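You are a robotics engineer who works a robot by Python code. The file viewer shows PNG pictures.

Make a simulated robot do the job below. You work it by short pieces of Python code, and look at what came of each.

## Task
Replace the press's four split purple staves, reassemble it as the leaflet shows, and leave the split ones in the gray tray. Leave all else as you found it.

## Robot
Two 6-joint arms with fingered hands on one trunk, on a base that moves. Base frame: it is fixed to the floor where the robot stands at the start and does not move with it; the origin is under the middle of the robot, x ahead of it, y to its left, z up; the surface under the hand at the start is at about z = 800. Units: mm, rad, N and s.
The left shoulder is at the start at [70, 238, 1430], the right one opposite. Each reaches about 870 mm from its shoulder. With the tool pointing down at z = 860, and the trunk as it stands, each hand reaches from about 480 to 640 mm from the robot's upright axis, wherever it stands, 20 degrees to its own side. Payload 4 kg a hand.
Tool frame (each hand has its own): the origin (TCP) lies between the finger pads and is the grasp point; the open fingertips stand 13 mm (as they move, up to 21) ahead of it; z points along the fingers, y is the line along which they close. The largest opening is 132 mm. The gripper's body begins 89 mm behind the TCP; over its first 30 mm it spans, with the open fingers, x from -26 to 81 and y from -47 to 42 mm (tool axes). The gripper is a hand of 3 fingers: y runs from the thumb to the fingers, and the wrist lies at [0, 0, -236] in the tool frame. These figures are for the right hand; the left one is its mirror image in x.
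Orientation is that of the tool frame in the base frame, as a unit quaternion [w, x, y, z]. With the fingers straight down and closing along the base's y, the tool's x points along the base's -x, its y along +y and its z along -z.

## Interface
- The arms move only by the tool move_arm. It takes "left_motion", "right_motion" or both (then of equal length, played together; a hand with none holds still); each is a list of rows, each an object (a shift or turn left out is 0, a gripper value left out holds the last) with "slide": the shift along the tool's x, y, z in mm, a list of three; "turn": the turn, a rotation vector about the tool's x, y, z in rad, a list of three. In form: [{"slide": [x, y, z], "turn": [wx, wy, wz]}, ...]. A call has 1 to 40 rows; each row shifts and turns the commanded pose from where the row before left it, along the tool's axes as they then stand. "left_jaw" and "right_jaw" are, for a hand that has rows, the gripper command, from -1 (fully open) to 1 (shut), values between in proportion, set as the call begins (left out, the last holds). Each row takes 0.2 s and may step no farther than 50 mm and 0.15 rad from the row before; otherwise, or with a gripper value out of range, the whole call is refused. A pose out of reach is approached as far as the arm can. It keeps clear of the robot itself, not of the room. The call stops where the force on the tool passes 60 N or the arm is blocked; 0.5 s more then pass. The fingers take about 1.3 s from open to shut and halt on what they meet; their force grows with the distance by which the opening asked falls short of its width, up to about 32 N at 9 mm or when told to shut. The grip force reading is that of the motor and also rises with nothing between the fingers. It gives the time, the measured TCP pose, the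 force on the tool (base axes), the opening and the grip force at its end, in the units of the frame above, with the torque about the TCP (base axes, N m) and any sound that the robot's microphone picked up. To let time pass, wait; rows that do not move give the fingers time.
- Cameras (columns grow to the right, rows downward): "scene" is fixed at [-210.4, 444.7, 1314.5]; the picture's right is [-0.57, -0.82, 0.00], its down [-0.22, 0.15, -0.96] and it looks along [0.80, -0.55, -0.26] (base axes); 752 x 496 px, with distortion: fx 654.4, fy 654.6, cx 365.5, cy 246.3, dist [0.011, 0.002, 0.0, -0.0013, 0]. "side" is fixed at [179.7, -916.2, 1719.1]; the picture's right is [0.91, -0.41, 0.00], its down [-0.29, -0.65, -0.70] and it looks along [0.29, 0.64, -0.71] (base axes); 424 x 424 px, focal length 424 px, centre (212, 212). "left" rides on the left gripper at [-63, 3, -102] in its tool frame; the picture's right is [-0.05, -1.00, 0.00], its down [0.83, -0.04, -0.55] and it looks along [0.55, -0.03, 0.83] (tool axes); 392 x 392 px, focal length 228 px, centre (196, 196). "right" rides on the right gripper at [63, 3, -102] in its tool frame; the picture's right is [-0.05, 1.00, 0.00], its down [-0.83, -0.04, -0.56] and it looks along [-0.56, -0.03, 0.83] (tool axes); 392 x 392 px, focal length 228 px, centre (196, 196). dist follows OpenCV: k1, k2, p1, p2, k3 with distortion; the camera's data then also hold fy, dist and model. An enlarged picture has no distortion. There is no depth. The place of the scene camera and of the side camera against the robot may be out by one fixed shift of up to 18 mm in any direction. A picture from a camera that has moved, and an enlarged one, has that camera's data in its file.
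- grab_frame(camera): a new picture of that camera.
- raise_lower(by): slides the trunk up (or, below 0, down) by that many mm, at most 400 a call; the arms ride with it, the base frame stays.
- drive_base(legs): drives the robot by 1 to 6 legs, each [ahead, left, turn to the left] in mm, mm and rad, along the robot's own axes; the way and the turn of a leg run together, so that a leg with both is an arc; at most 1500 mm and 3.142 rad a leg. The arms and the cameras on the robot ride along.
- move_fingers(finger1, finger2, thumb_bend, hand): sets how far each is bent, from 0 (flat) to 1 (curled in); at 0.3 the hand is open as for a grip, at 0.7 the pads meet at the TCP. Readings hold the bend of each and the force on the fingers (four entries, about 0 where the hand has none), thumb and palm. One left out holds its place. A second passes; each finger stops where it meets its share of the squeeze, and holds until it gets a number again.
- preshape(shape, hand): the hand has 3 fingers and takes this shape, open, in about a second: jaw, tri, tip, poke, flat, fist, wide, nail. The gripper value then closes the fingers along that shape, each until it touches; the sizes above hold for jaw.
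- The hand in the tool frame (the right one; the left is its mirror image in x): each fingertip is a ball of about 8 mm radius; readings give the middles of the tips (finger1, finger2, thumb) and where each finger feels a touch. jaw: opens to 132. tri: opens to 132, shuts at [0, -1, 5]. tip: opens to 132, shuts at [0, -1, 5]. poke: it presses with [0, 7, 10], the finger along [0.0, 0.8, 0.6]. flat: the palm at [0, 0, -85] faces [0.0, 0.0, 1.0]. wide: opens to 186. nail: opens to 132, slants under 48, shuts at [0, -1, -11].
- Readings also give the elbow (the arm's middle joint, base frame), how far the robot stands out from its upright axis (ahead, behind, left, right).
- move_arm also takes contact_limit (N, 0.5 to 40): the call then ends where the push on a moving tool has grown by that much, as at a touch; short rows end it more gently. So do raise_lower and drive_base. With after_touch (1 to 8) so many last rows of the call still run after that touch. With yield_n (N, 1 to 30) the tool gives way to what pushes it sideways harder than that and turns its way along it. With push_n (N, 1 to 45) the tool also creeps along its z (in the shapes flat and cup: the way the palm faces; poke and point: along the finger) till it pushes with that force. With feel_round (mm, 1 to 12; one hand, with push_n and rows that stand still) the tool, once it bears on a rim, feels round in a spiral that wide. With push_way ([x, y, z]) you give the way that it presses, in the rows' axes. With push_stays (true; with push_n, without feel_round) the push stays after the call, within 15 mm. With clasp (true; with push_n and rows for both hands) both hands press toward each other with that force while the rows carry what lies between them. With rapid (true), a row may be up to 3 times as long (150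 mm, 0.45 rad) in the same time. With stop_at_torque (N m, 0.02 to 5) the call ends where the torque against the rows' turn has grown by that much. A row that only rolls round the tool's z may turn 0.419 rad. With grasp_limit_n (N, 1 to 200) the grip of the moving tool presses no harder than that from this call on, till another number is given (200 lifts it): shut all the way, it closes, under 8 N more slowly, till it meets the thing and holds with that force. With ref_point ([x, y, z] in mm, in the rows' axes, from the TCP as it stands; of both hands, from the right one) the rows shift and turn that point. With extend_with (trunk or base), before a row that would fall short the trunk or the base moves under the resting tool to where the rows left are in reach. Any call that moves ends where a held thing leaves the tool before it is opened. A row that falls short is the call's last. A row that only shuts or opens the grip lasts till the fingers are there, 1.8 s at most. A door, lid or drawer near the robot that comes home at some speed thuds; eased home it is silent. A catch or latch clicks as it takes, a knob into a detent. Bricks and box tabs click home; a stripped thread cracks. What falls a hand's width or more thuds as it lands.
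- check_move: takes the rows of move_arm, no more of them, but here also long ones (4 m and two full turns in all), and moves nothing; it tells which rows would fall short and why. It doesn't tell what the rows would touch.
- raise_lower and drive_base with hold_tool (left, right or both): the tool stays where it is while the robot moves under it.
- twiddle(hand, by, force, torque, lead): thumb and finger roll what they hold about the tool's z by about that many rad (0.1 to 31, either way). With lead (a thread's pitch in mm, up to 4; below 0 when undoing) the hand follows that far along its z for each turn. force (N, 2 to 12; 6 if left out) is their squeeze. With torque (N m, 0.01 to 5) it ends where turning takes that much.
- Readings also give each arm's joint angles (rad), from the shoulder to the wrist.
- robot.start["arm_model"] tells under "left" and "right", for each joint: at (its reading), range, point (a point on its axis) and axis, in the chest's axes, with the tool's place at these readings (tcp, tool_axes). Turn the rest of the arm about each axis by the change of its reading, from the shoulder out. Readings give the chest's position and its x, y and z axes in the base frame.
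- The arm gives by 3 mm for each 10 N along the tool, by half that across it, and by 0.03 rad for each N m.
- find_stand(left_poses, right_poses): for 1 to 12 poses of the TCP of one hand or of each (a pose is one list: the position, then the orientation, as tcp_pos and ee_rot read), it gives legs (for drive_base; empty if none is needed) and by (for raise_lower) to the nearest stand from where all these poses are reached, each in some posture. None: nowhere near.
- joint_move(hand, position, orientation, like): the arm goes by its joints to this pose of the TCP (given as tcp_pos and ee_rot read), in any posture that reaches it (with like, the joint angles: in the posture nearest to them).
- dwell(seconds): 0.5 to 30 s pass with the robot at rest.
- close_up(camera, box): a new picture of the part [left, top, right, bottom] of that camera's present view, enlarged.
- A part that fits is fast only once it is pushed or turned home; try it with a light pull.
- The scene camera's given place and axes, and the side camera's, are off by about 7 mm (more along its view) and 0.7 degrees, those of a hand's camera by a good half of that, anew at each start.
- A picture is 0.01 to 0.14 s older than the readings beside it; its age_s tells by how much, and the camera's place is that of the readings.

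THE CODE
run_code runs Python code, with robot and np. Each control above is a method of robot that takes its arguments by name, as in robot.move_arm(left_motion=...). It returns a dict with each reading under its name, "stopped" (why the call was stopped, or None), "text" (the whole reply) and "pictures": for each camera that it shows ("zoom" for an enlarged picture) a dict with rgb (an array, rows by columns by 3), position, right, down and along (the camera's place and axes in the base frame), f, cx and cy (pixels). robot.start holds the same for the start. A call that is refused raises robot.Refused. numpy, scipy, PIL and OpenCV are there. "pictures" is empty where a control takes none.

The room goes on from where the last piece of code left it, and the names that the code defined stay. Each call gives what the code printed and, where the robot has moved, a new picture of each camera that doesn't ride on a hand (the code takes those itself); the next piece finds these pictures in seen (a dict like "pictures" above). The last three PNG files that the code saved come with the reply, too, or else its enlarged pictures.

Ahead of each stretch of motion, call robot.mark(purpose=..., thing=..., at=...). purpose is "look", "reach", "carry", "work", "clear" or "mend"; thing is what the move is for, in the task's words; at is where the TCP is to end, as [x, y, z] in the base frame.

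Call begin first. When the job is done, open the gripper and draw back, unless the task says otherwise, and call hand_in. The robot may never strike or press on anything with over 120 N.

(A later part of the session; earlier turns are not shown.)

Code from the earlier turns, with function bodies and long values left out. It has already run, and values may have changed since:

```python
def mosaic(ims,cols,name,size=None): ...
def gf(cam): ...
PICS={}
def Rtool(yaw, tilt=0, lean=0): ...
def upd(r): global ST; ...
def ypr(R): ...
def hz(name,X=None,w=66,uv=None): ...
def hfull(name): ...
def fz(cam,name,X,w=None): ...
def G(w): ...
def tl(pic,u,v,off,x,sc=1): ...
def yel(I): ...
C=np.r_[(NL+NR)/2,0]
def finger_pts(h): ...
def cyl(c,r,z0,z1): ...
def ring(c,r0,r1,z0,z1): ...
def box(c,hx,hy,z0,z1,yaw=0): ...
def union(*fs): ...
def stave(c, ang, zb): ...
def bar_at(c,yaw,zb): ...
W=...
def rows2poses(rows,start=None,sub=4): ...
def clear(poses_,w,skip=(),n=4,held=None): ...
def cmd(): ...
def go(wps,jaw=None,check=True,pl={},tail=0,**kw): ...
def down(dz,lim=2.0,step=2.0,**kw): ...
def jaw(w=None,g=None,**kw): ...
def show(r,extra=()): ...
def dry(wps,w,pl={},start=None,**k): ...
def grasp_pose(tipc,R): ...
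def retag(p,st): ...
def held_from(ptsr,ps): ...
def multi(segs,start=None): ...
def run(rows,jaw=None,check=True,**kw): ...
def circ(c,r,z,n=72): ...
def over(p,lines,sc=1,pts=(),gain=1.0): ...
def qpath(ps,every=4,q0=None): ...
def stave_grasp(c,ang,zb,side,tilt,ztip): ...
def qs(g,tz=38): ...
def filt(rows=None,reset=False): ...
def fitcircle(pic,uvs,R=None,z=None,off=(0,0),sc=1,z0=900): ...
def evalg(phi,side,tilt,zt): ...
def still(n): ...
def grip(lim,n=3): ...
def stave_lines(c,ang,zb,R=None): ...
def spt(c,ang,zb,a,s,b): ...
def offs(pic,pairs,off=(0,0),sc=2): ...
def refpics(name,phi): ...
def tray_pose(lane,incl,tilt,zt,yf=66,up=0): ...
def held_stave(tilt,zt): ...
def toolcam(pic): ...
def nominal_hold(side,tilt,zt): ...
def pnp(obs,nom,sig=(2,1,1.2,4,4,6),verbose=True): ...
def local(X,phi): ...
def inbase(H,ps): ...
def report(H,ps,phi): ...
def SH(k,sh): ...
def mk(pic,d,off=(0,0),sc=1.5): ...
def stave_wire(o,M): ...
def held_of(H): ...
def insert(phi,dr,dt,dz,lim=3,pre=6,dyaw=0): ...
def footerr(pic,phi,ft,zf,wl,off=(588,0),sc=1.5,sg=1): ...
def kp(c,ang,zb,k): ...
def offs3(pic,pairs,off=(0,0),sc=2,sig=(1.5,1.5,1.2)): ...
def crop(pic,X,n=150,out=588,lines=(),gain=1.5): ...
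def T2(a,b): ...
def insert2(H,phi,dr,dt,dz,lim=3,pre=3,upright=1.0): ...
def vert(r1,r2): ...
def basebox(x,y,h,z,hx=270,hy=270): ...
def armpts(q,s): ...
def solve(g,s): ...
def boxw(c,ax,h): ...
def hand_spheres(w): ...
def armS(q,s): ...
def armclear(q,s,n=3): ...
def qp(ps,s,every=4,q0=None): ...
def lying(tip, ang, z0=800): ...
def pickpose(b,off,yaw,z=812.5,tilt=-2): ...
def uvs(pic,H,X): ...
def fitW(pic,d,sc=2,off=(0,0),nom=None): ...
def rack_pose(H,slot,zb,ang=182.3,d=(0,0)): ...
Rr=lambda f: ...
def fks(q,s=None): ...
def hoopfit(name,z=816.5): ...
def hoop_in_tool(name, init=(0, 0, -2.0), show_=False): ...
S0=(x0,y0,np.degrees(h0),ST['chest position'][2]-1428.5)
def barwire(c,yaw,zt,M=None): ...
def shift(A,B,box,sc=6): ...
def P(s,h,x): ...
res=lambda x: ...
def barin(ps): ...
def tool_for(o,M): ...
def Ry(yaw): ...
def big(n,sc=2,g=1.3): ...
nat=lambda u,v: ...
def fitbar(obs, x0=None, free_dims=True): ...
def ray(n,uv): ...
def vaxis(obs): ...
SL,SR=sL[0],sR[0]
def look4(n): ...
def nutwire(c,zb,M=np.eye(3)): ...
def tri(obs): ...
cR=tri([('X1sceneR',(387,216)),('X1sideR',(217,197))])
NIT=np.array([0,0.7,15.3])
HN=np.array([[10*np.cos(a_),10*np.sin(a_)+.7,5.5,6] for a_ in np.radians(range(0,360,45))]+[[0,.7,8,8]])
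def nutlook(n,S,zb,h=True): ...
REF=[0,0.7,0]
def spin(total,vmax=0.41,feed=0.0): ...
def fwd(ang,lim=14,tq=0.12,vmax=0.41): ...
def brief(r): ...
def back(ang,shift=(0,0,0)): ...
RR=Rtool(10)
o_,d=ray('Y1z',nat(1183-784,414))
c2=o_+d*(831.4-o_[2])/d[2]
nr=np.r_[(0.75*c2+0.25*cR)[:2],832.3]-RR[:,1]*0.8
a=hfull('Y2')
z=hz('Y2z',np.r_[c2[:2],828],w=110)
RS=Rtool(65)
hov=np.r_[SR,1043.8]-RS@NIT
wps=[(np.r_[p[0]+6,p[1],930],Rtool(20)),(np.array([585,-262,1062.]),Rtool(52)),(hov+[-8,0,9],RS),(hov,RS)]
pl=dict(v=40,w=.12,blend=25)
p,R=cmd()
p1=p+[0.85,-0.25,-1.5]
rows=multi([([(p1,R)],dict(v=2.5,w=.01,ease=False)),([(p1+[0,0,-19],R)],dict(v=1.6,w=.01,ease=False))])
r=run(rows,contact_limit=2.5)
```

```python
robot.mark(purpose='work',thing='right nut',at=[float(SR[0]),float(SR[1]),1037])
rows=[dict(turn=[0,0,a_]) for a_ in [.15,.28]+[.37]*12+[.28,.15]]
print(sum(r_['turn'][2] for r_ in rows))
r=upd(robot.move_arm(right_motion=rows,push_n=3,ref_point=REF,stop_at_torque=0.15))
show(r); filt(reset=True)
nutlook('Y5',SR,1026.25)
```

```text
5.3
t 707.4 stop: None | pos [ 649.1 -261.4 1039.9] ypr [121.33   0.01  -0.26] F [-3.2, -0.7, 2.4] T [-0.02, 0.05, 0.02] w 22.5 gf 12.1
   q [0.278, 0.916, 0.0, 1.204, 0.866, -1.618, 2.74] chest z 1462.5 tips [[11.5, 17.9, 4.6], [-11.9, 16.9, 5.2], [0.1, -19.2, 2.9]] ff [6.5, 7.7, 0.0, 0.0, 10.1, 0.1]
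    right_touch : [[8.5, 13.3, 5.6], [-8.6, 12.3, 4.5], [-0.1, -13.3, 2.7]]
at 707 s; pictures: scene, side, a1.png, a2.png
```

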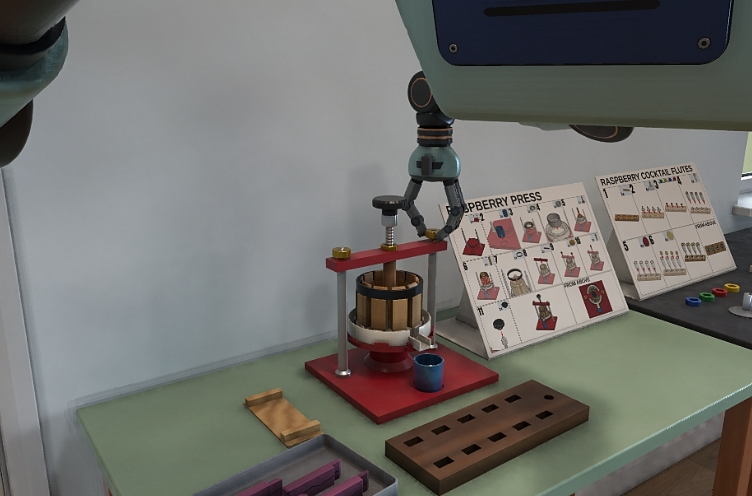

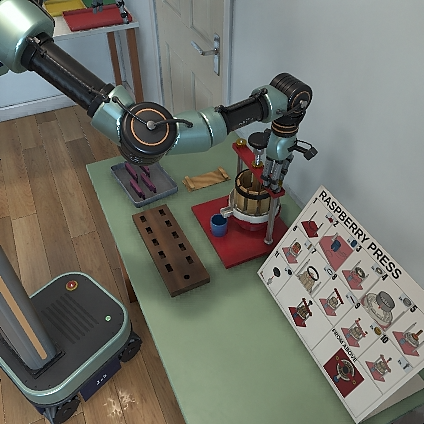

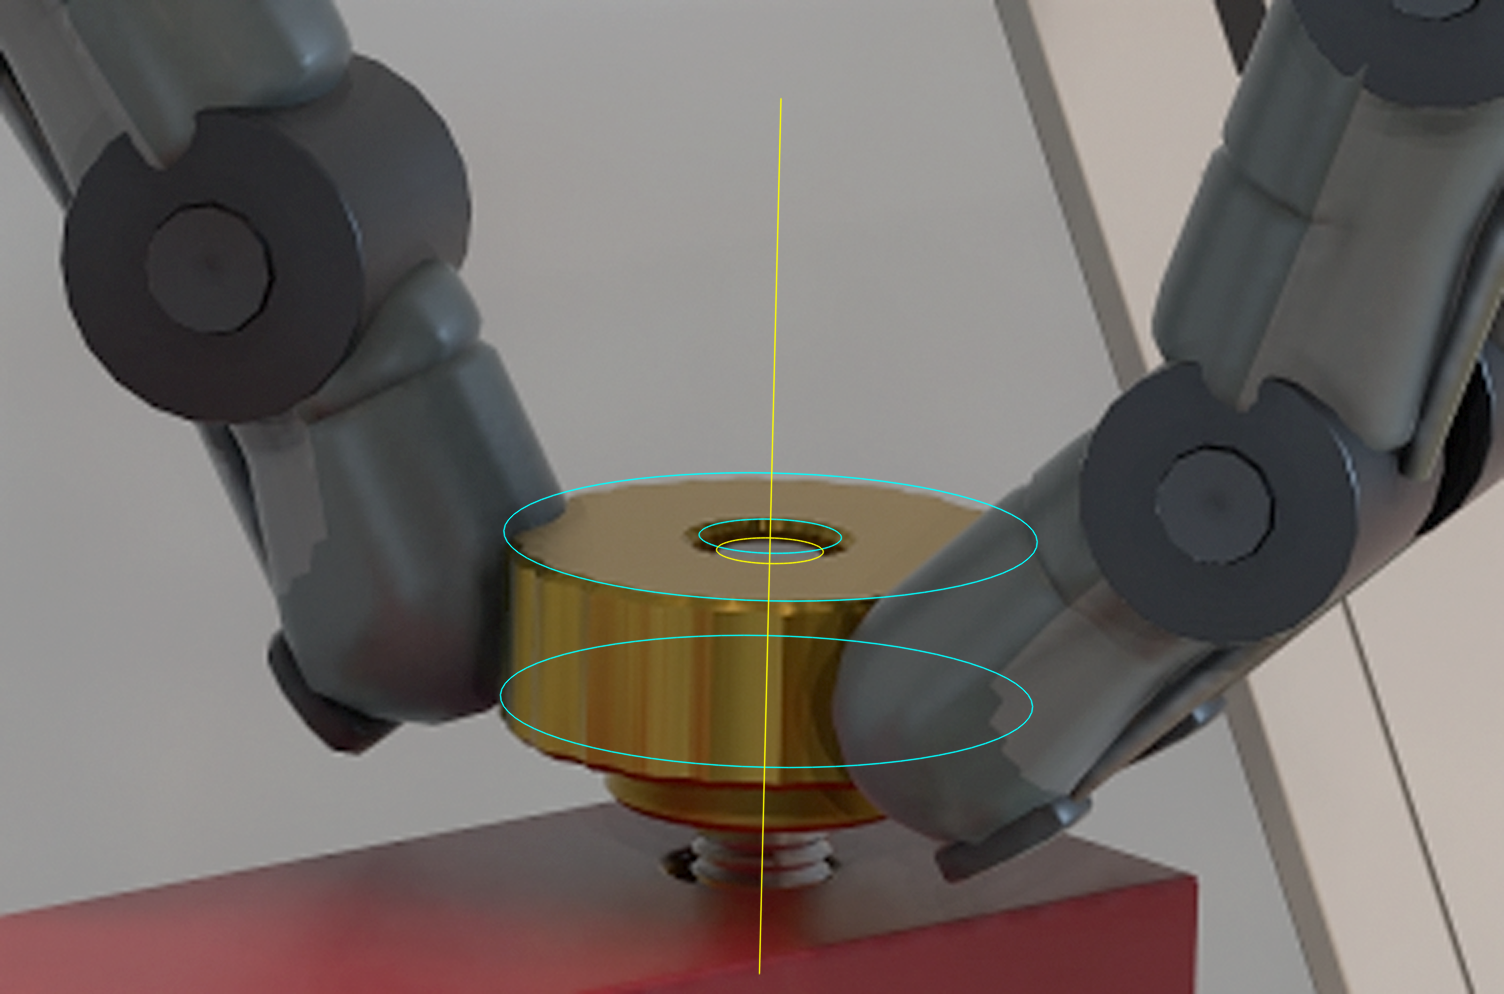

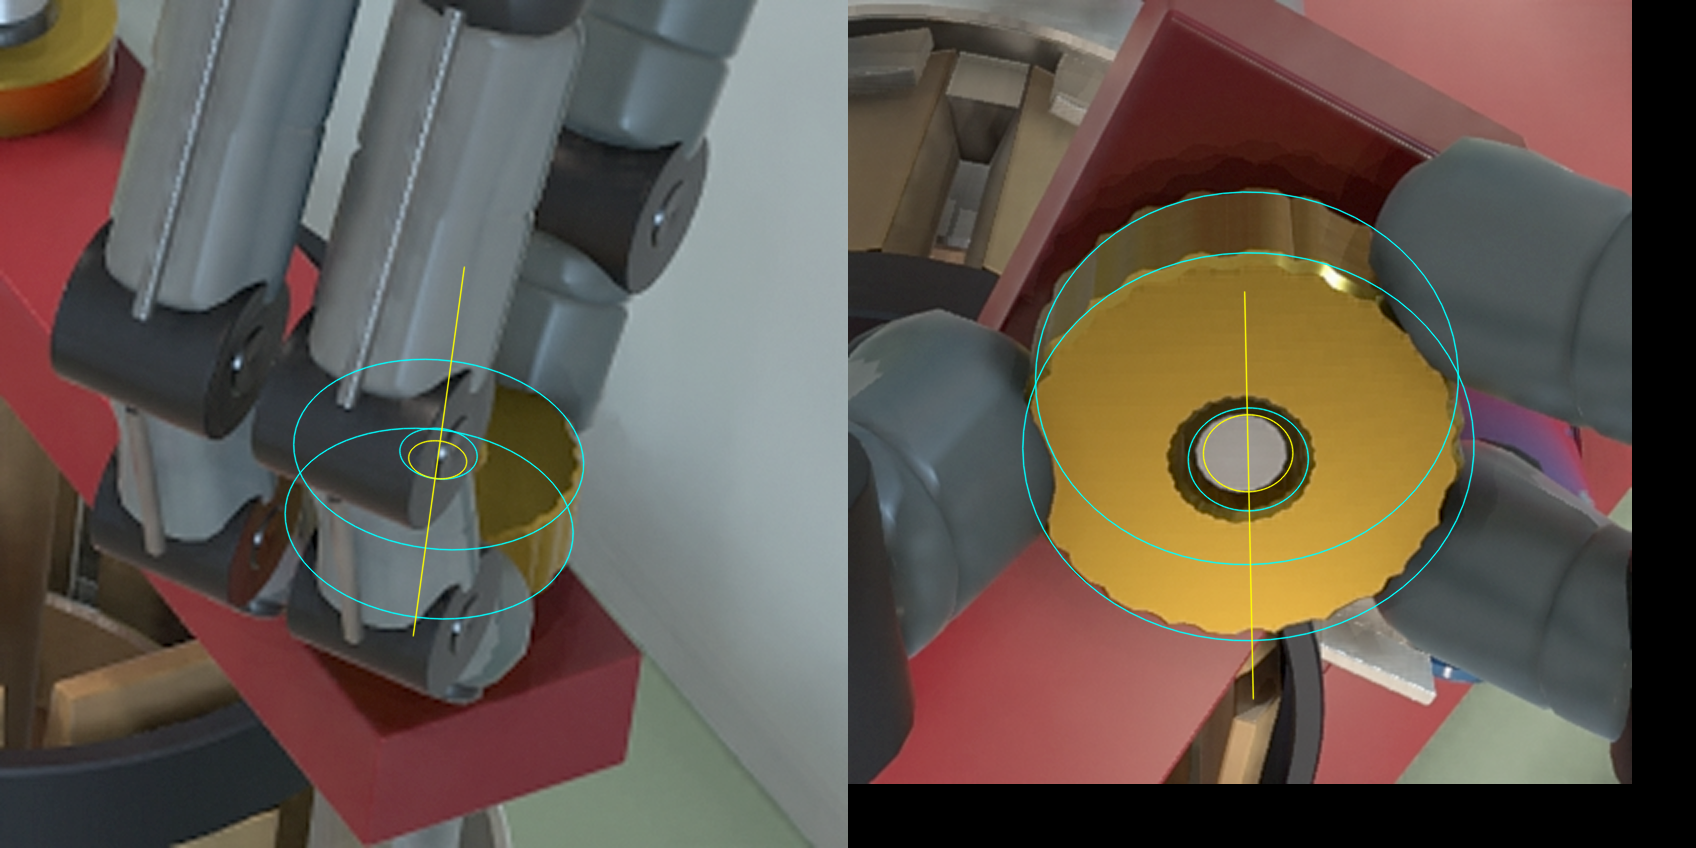

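```python
robot.mark(purpose='work',thing='right nut',at=[float(SR[0]),float(SR[1]),1037])
for i in range(3):
    r=back(5.5,(-0.8,-0.2,2.0) if i==0 else (0,0,0.2)); brief(r)
    if r['stopped']: break
    r,g=fwd(5.5); print(g); brief(r)
    if r['stopped']: break
filt(reset=True)
nutlook('Y6',SR,1023.0)
```

```text
710.9 None [649.3, -261.7, 1040.4] q7 -2.761 F [0.4, -0.2, -1.0] T [-0.02, 0.02, -0.03] w 32.7 0.1 []
(22.6, 10.5)
715.9 None [648.9, -261.0, 1038.6] q7 2.74 F [-2.8, -0.5, -0.5] T [-0.01, 0.02, 0.04] w 23.6 14.8 []
720.5 None [649.9, -262.8, 1039.8] q7 -2.765 F [-0.2, -0.1, -0.3] T [0.0, 0.03, 0.01] w 32.9 0.1 []
(22.0, 14.1)
726.0 None [649.5, -261.7, 1039.1] q7 2.742 F [0.7, 0.8, 0.7] T [0.04, 0.0, 0.04] w 21.9 13.8 []
730.4 None [648.5, -262.2, 1039.1] q7 -2.761 F [-0.1, 0.1, 0.4] T [-0.01, -0.01, -0.01] w 31.7 0.1 []
(21.9, 13.9)
735.1 None [648.7, -261.6, 1036.7] q7 2.742 F [2.4, 0.7, 0.6] T [0.0, -0.02, 0.05] w 21.9 13.8 []
at 735 s; pictures: scene, side, a1.png, a2.png
```

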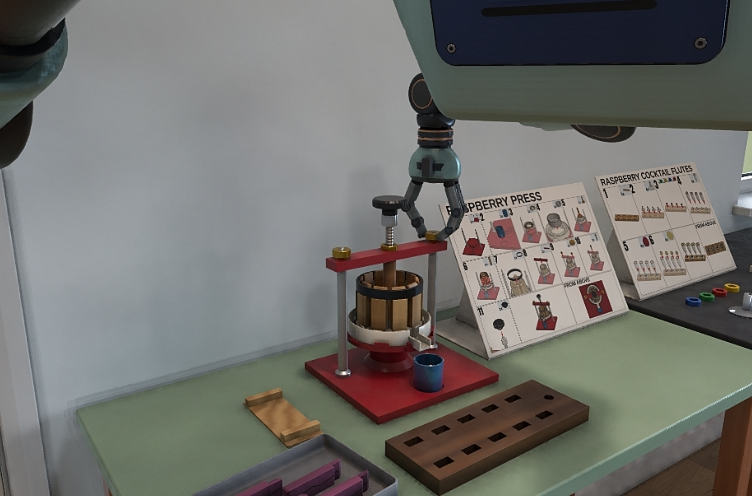

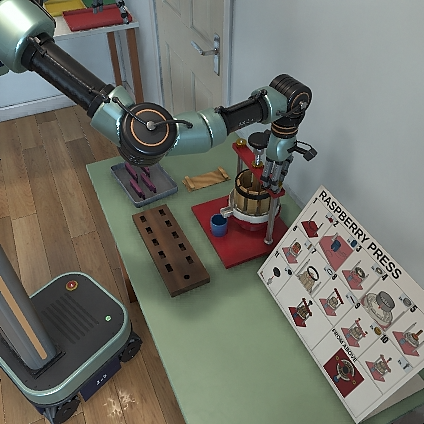

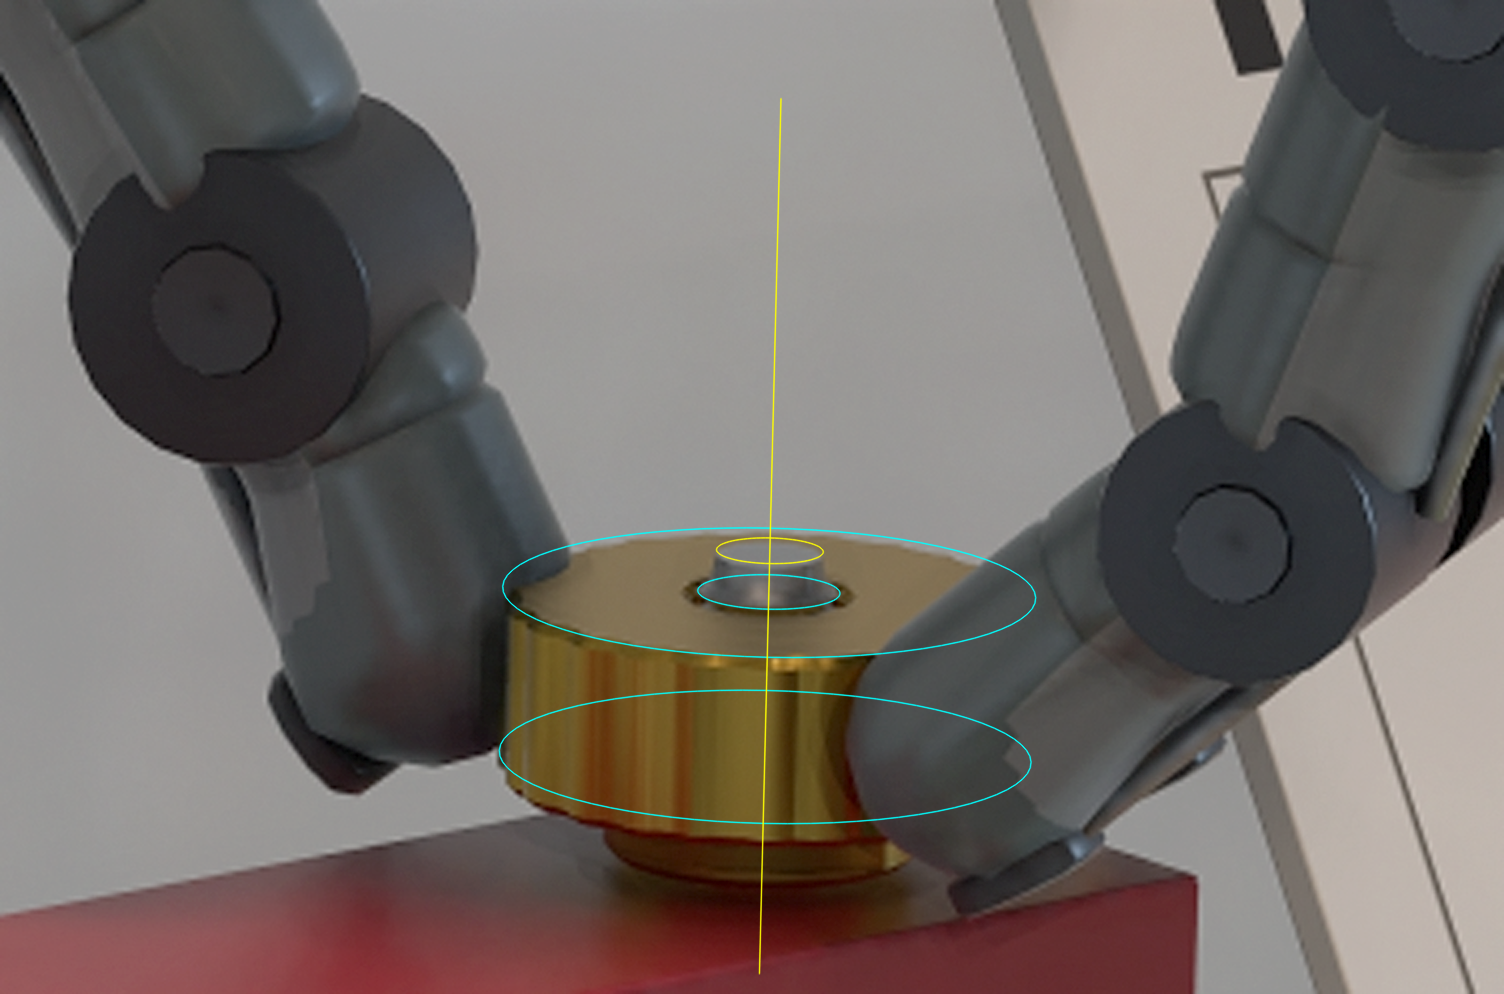

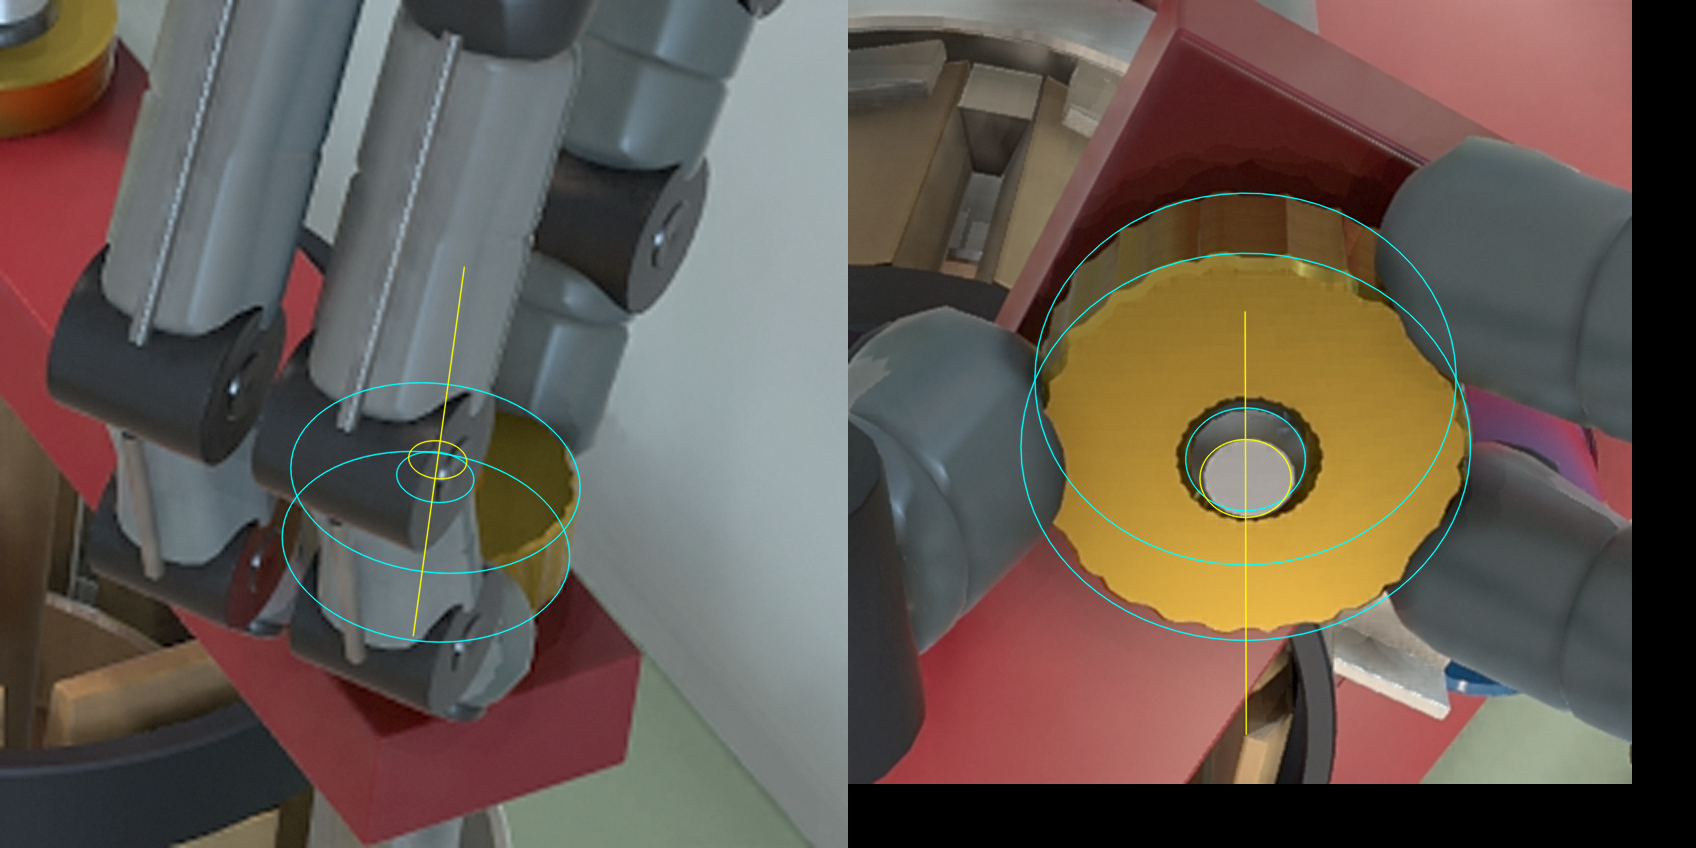

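```python
robot.mark(purpose='work',thing='right nut',at=[float(SR[0]),float(SR[1]),1037])
r=back(5.6,(0.2,0,0.5)); brief(r)
r=upd(robot.move_arm(right_motion=still(1),right_jaw=1,grasp_limit_n=26)); brief(r); q0=r['right_joint angles'][6]
ang=[.2]+[.36]*8+[.28,.2,.14]+[.1]*3+[.075]*23
print(sum(ang),len(ang))
rows=[dict(turn=[0,0,a_],slide=[0,0,1.25*a_/2/np.pi]) for a_ in ang]
r=upd(robot.move_arm(right_motion=rows,ref_point=REF,stop_at_torque=0.35)); brief(r); print('turned',r['right_joint angles'][6]-q0)
filt(reset=True)
nutlook('Y7',SR,1022.0)
```

```text
739.6 None [648.6, -261.3, 1036.7] q7 -2.868 F [0.2, 0.6, -0.8] T [-0.05, 0.02, 0.02] w 32.2 0.0 []
740.8 None [648.9, -261.9, 1036.8] q7 -2.862 F [1.9, 0.2, 0.5] T [-0.04, 0.02, 0.02] w 21.7 25.6 []
5.725 38
748.2 stopped in row 29 (right hand): the torque grew by the amount asked; the commanded pose is now the measured one [648.0, -261.3, 1036.1] q7 2.086 F [0.8, 1.2, 0.0] T [-0.01, 0.0, 0.29] w 21.4 26.3 []
turned 4.948
at 748 s; pictures: scene, side, a1.png, a2.png
```

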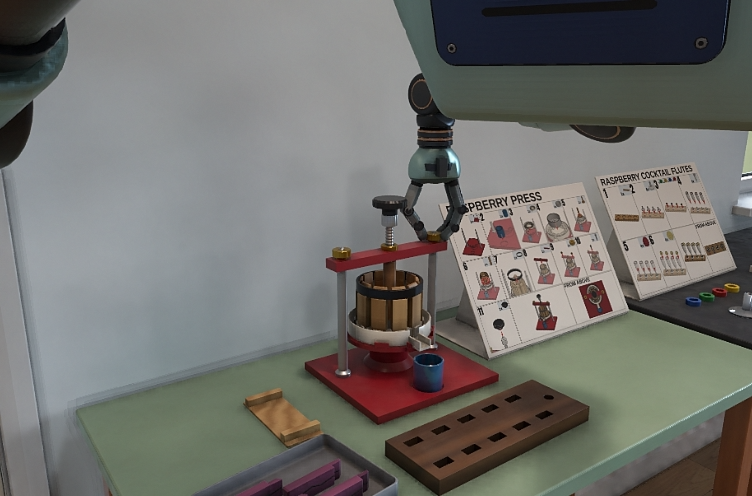

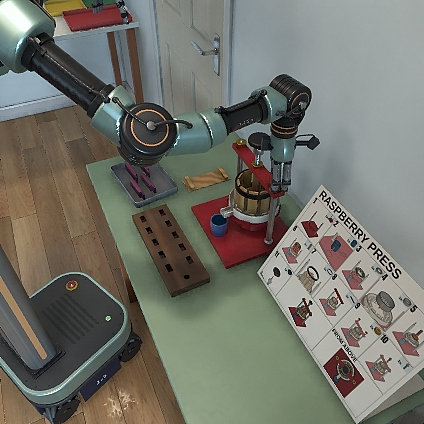

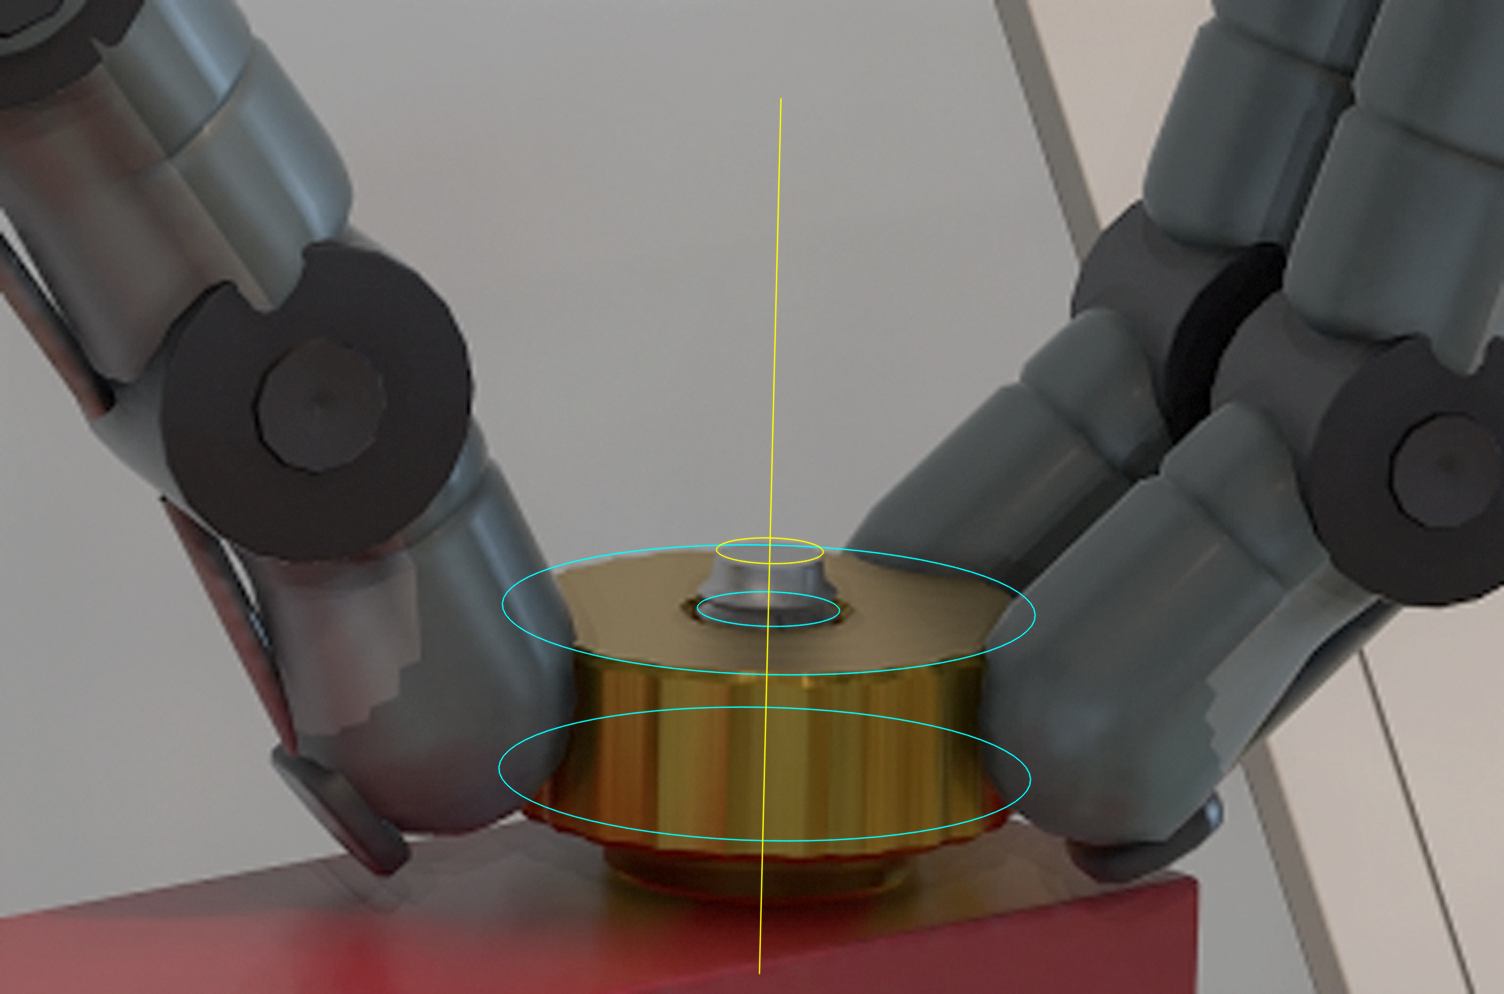

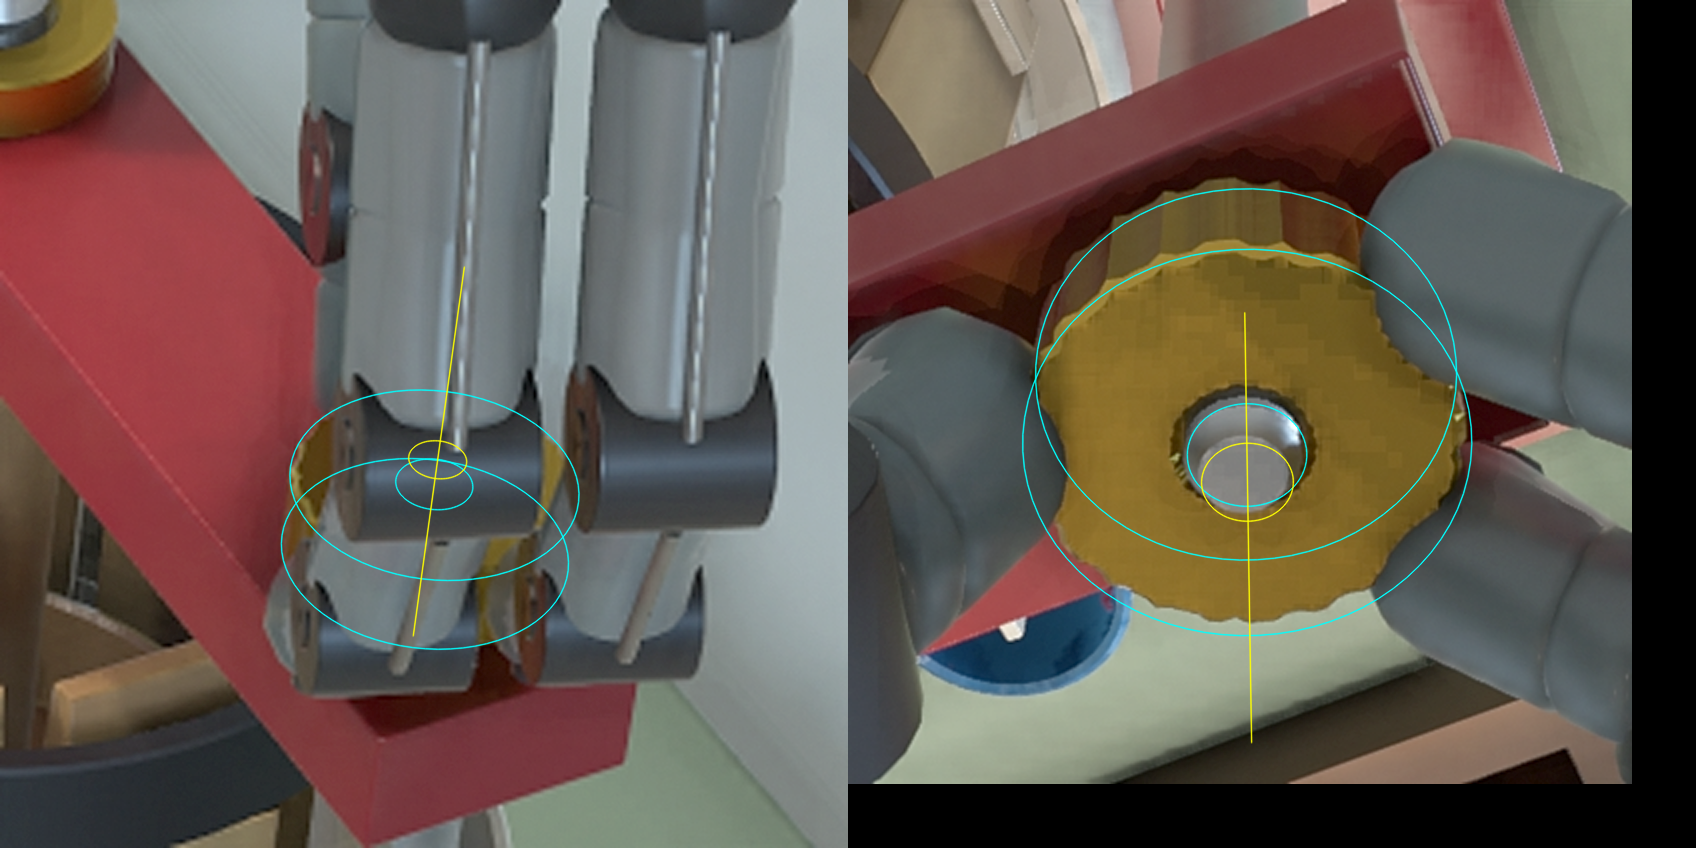

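```python
robot.mark(purpose='work',thing='right nut',at=[float(SR[0]),float(SR[1]),1038.5])
r=upd(robot.move_arm(right_motion=[dict(slide=[0,0,-1.1])]*2+still(2))); brief(r); print(r.get('right_mean force')); filt(reset=True)
s=fz('scene','Y8s',np.r_[SR,1042],w=48)
mosaic([PICS['Y7s'],s],2,'a3.png')
W['nutR']=cyl(SR,15,1021,1037)
p,R=cmd(); yw=ypr(R)[0]; print(yw)
w1=[(p+[0,-2,32],R),(np.array([575,-250,1072.]),Rtool(yw+12))]
w2=[(np.array([520,-190,1065.]),Rtool(yw+45)),(np.array([470,-110,1060.]),Rtool(yw+80))]
pl=dict(v=40,w=.135,blend=20)
rows=dry(w1,38,pl,n=4); print(clear(rows2poses(rows,cmd())[6:],38,n=4))
rows2=dry(w2,132,pl,start=w1[-1],n=4)
print(qp(rows2poses(rows+rows2,cmd(),1),S0,every=1))
```

```text
749.1 None [648.0, -261.2, 1036.5] q7 2.089 F [-0.1, 1.5, -2.2] T [-0.01, 0.0, 0.26] w 21.3 26.0 []
[0.1, 1.07, -2.41]
159.15458394030316
4 rows [(2.3, '_hw', 'th', 7), (2.3, 'bar', 'thtip', 0), (5.0, 'nutR', 'f1tip', 0), (15.8, 'postR', 'thtip', 2)]
[(2.3, '_hw', 'th', 1), (3.1, 'bar', 'th', 1), (15.9, 'nutR', 'thtip', 0), (21.9, 'postR', 'thtip', 0)]
11 rows [(23.2, '_hw', 'th', 0), (23.5, 'bar', 'th', 0), (64.5, 'nutR', 'f1tip', 15), (74.3, 'postR', 'f1tip', 15)]
[[ 648.   -261.2  1036.5     0.3     0.9     0.      1.16    0.85   -1.61    2.05    0.    128.2 ]
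 [ 647.83 -262.25 1053.82    0.3     0.93    0.      1.19    0.88   -1.64    2.07    0.    141.3 ]
 [ 621.09 -258.33 1069.79    0.13    1.06    0.      1.38    1.04   -1.61    2.12    0.    162.5 ]
 [ 586.95 -252.16 1071.43   -0.13    1.25    0.      1.55    1.25   -1.44    2.18    0.    170.1 ]
 [ 575.   -250.   1072.     -0.25    1.36    0.      1.61    1.35   -1.33    2.2     0.    173.9 ]
 [ 568.97 -243.42 1071.23   -0.29    1.39    0.      1.64    1.37   -1.29    2.17    0.    174.2 ]
 [ 558.72 -232.25 1069.93   -0.38    1.47    0.      1.7     1.42   -1.21    2.13    0.    174.4 ]
 [ 546.67 -219.09 1068.4    -0.48    1.57    0.      1.76    1.48   -1.11    2.07    1.19  172.7 ]
 [ 534.61 -205.94 1066.86   -0.49    1.57    0.      1.81    1.45   -1.11    2.01    2.81  170.  ]
 [ 522.64 -192.61 1065.35   -0.5     1.57    0.      1.87    1.41   -1.1     1.95    3.48  168.9 ]
 [ 511.85 -176.97 1064.19   -0.51    1.57    0.      1.93    1.38   -1.1     1.89    1.69  170.8 ]
 [ 501.52 -160.43 1063.16   -0.42    1.43    0.      1.98    1.27   -1.24    1.79    0.    174.3 ]
 [ 491.18 -143.9  1062.12   -0.35    1.3     0.      2.03    1.17   -1.38    1.68    0.    178.2 ]
 [ 480.85 -127.36 1061.09   -0.3     1.18    0.      2.07    1.09   -1.49    1.57    0.    183.6 ]
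 [ 473.61 -115.79 1060.37   -0.27    1.1     0.      2.1     1.04   -1.56    1.49    0.    188.4 ]
 [ 470.   -110.   1060.01   -0.26    1.07    0.      2.11    1.01   -1.59    1.44    0.    191.  ]]
at 749 s; pictures: scene, side, a3.png
```

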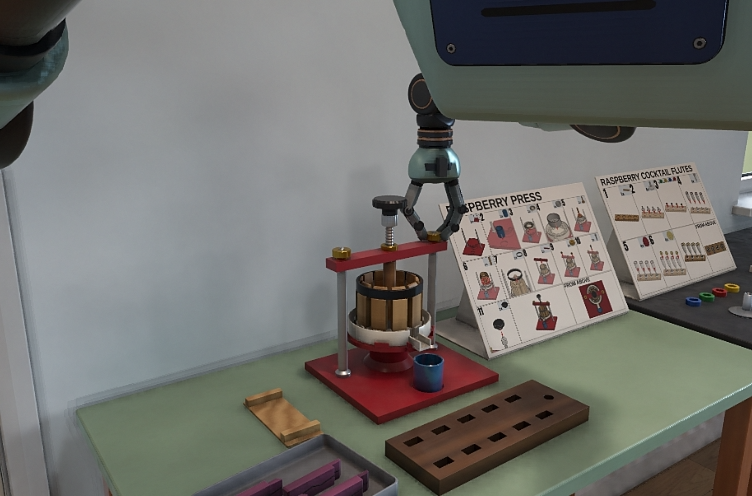

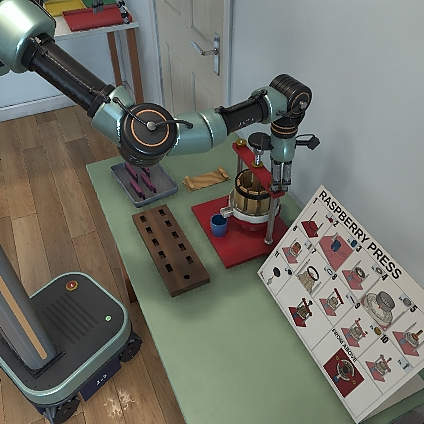

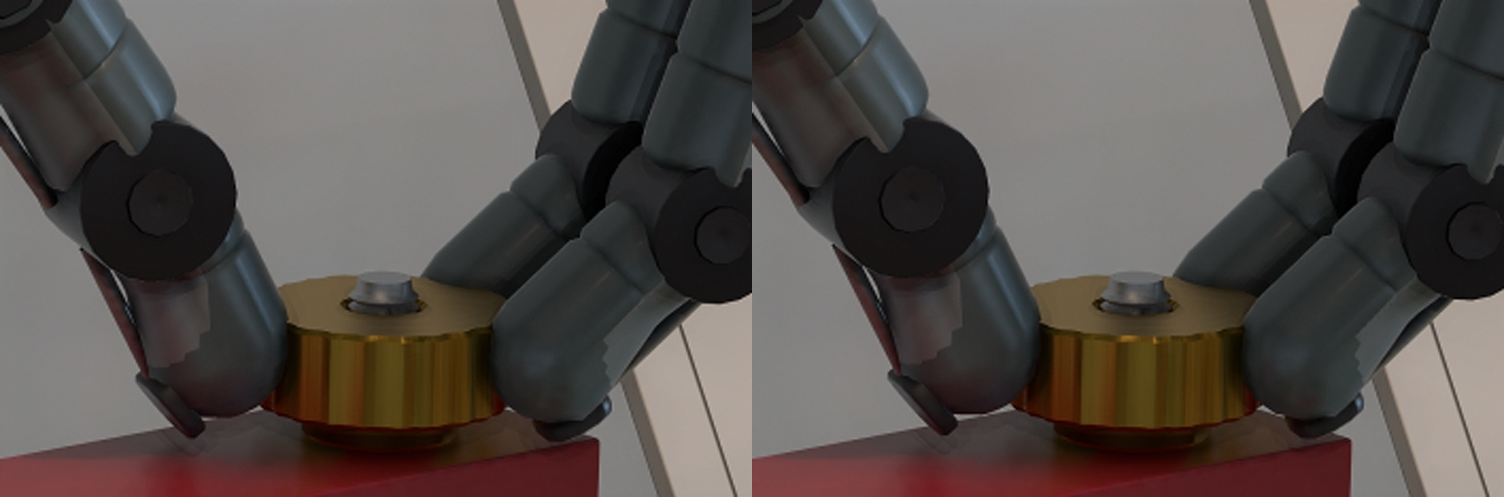

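```python
p,R=cmd()
w1=[(p+[0,-3,22],R),(p+[-10,-20,34],R),(np.array([585,-282,1052.]),Rtool(yw+5))]
w2=[(np.array([525,-235,1000.]),Rtool(yw+30)),(np.array([440,-110,1010.]),Rtool(yw+80))]
pl1=dict(v=28,w=.135,blend=12); pl2=dict(v=40,w=.135,blend=30)
rows=dry(w1,36,pl1,n=5); print(clear(rows2poses(rows,cmd())[5:],36,n=5))
rows2=dry(w2,132,pl2,start=w1[-1],n=5)
print(qp(rows2poses(rows+rows2,cmd(),1),S0,every=1))
print(clear([w2[-1]],132,n=5))
print(robot.check_move(right_motion=rows+rows2)['text'][:200])
```

```text
6 rows [(2.3, 'bar', 'thtip', 0), (3.6, 'nutR', 'thtip', 3), (8.7, '_hw', 'th', 4), (12.3, 'postR', 'thtip', 6), (48.0, 'leaflet', 'f1tip', 0)]
[(4.7, 'nutR', 'thtip', 0), (10.0, '_hw', 'th', 0), (10.5, 'bar', 'th', 0), (12.3, 'postR', 'thtip', 1), (56.7, 'leaflet', 'f1tip', 0)]
12 rows [(29.5, 'bar', 'thtip', 0), (31.4, '_hw', 'cam', 19), (45.3, 'nutR', 'thtip', 0), (55.0, 'hoop', 'thtip', 10), (55.8, 'postR', 'th', 0)]
[[ 648.   -261.2  1036.5     0.3     0.9     0.      1.16    0.85   -1.61    2.05    0.    128.2 ]
 [ 648.   -262.68 1047.35    0.3     0.92    0.      1.18    0.87   -1.63    2.06    0.    139.2 ]
 [ 644.02 -270.94 1063.03    0.27    0.98    0.      1.22    0.93   -1.64    2.08    0.    144.9 ]
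 [ 627.37 -281.34 1066.77    0.15    1.07    0.      1.29    1.05   -1.59    2.11    0.    160.2 ]
 [ 606.7  -281.67 1059.58   -0.01    1.15    0.      1.38    1.16   -1.49    2.15    0.    160.8 ]
 [ 592.23 -281.89 1054.52   -0.13    1.23    0.      1.44    1.24   -1.41    2.17    0.    159.3 ]
 [ 585.   -282.   1052.     -0.19    1.27    0.      1.47    1.29   -1.35    2.19    0.    159.  ]
 [ 576.35 -275.22 1044.5    -0.24    1.29    0.      1.51    1.3    -1.32    2.16    0.    153.  ]
 [ 561.63 -263.7  1031.75   -0.31    1.3     0.      1.57    1.3    -1.26    2.11    0.    144.5 ]
 [ 544.33 -250.14 1016.75   -0.37    1.3     0.      1.63    1.27   -1.22    2.05    0.    137.4 ]
 [ 527.78 -235.91 1004.23   -0.41    1.27    0.      1.69    1.23   -1.2     1.99    0.    132.2 ]
 [ 514.17 -219.08 1001.27   -0.44    1.27    0.      1.76    1.19   -1.2     1.93    0.    130.5 ]
 [ 501.91 -201.05 1002.72   -0.45    1.26    0.      1.83    1.15   -1.22    1.87    0.    131.4 ]
 [ 489.65 -183.02 1004.16   -0.45    1.23    0.      1.89    1.11   -1.25    1.8     0.    135.2 ]
 [ 477.39 -164.99 1005.6    -0.44    1.18    0.      1.95    1.05   -1.31    1.72    0.    141.7 ]
 [ 465.13 -146.96 1007.04   -0.42    1.11    0.      2.01    0.99   -1.38    1.63    0.    150.6 ]
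 [ 452.87 -128.93 1008.49   -0.39    1.03    0.      2.06    0.92   -1.46    1.52    0.    161.7 ]
 [ 444.29 -116.31 1009.5    -0.38    0.96    0.      2.09    0.87   -1.52    1.44    0.    170.4 ]
 [ 440.   -110.   1010.     -0.37    0.93    0.      2.11    0.85   -1.55    1.4     0.    175.1 ]]
[(84.4, 'hoop', 'f1tip', 0), (88.5, 's162', 'f1tip', 0), (91.1, 's198', 'f1tip', 0), (96.7, 's126', 'f1tip', 0), (112.3, 'pan', 'f1tip', 0)]
every row is in reach
right fingertips at the last pose, as now bent (base frame): [[463.0, -106.0, 1006.0], [451.0, -127.0, 1006.0], [426.0, -97.0, 1007.0]]
at 749 s; pictures: scene, side
```

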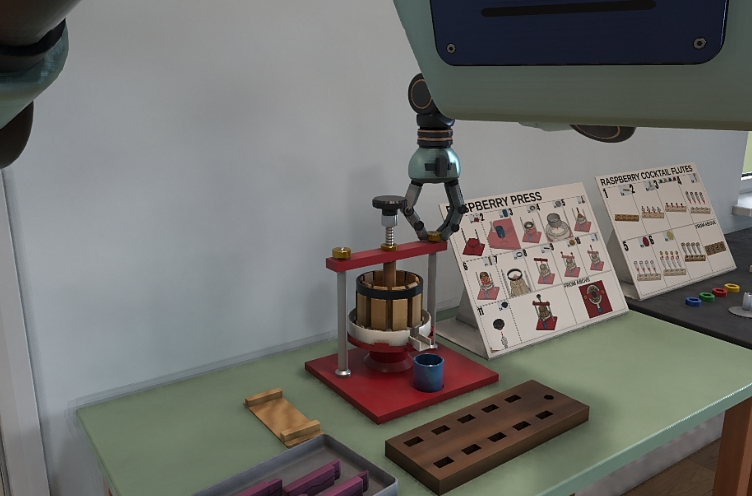

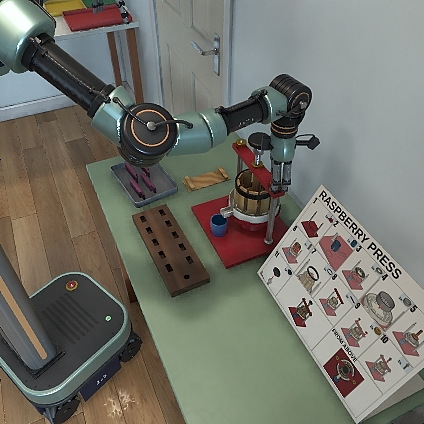

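```python
robot.mark(purpose='clear',thing='right nut',at=[415,-85,1025])
r=upd(robot.move_arm(right_motion=still(1),right_jaw=G(36))); brief(r); filt(reset=True)
p,R=cmd()
w1=[(p+[0,-1,22],R),(p+[-10,-20,34],R),(np.array([585,-282,1052.]),Rtool(yw+5))]
w2=[(np.array([525,-235,1000.]),Rtool(yw+20)),(np.array([415,-85,1025.]),Rtool(yw+45))]
pl1=dict(v=24,w=.135,blend=10)
rows=dry(w1,36,pl1,n=4); rows2=dry(w2,132,pl2,start=w1[-1],n=4); print(clear([w2[-1]],132,n=3))
Q=qp(rows2poses(rows+rows2,cmd(),1),S0,every=1); print(Q[:,3:11].min(0),Q[:,3:11].max(0),Q[:,-1].min())
assert Q[:,4].max()<1.42 and Q[:,6].max()<2.4
r=go(w1,pl=pl1)
if not r['stopped']: r=go(w2,pl=pl2,jaw=-1,tail=1,grasp_limit_n=200)
```

```text
750.3 None [648.2, -259.7, 1040.1] q7 2.096 F [-0.2, -0.2, 0.2] T [-0.01, -0.01, -0.02] w 34.7 0.0 []
6 rows [(2.6, 'nutR', 'f1tip', 0), (5.9, 'bar', 'thtip', 0), (6.3, '_hw', 'th', 4), (13.7, 'postR', 'f1tip', 0)]
9 rows [(29.5, 'bar', 'thtip', 0), (32.5, '_hw', 'th', 0), (45.3, 'nutR', 'thtip', 0), (51.4, 'hoop', 'thtip', 8)]
[(137.5, 'hoop', 'f1tip', 0), (141.1, 's162', 'f1tip', 0), (142.3, 's198', 'f1tip', 0)]
[-0.48  0.84  0.    1.17  0.78 -1.66  2.06  0.  ] [ 0.3   1.3   0.    2.22  1.3  -1.18  2.22  0.  ] 131.4
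t 752.2 stop: None | pos [ 586.3 -281.8 1051. ] ypr [164.26   0.24  -0.08] F [-0.4, 0.3, -0.5] T [0.02, 0.02, 0.0] w 34.8 gf 0.1
   q [-0.243, 1.314, 0.0, 1.508, 1.325, -1.311, 2.218] chest z 1461.9 tips [[11.8, 25.9, 5.3], [-11.4, 25.6, 4.7], [-0.3, -27.0, 4.0]] ff [0.1, 0.0, 0.1, 0.0, 0.0, 0.1]
   rows 6 err [ 1.3  0.2 -1. ]
t 754.9 stop: None | pos [ 414.2  -85.5 1023.5] ypr [-155.99    0.25    0.06] F [-0.1, -0.5, 0.4] T [-0.01, 0.01, -0.03] w 130.7 gf 0.0
   q [-0.379, 0.827, 0.0, 2.244, 0.754, -1.669, 2.066] chest z 1461.6 tips [[11.7, 72.5, 5.0], [-11.8, 74.3, 4.9], [0.7, -76.3, 4.7]] ff [0.1, 0.0, 0.0, 0.0, 0.0, 0.0]
   rows 10 err [-0.8 -0.5 -1.5]
at 755 s; pictures: scene, side
```

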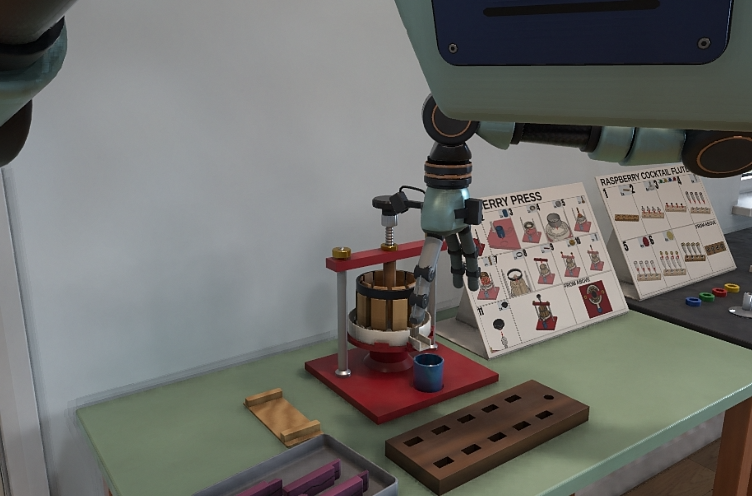

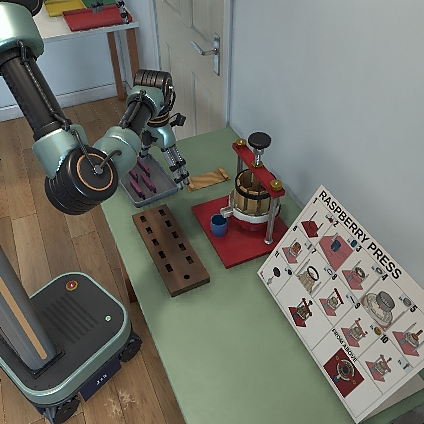

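```python
print([(k,PICS[k].get('cam')) for k in list(PICS)[:40]])
st=robot.start['pictures']
nowS=gf('side'); nowC=gf('scene')
mosaic([st['side']['rgb'],nowS['rgb']],2,'f1.png',size=(848,848))
z1=fz('side','F1',np.r_[C[:2],960],w=150); z2=fz('scene','F2',np.r_[C[:2],965],w=330); z3=fz('side','F3',[412,144,815],w=80)
hh=hfull('F4')
mosaic([z1,z3,hh],3,'f2.png',size=(660,660))
z5=fz('scene','F5',np.r_[C[:2],1035],w=150)
mosaic([z2,z5],1,'f3.png',size=(1128,745))
```

```text
[('z1', 'scene'), ('z2', 'scene'), ('z3', 'scene'), ('z4', 'scene'), ('rk', 'scene'), ('h1', 'scene'), ('h2', 'scene'), ('s1', 'side'), ('s2', 'side'), ('s3', 'side'), ('s4', 'side'), ('s5', 'side'), ('s6', 'side'), ('h3', 'side'), ('h4', 'side'), ('tR', 'scene'), ('tL', 'scene'), ('tLs', 'side'), ('tRs', 'side'), ('Lrest', 'left'), ('Ltray', 'left'), ('Lpost', 'left'), ('Lrack', 'left'), ('Rrack', 'right'), ('Rrack2', 'right'), ('Rbase', 'right'), ('Rbask', 'right'), ('S', 'side'), ('L0', 'left'), ('R0', 'right'), ('base', 'side'), ('R1', 'right'), ('L1', 'left'), ('SC', 'scene'), ('R1a', 'right'), ('R1b', 'right'), ('R1c', 'right'), ('sc_b', 'scene'), ('sd_a', 'side'), ('sd_b', 'side')]
at 755 s; pictures: f1.png, f2.png, f3.png
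```

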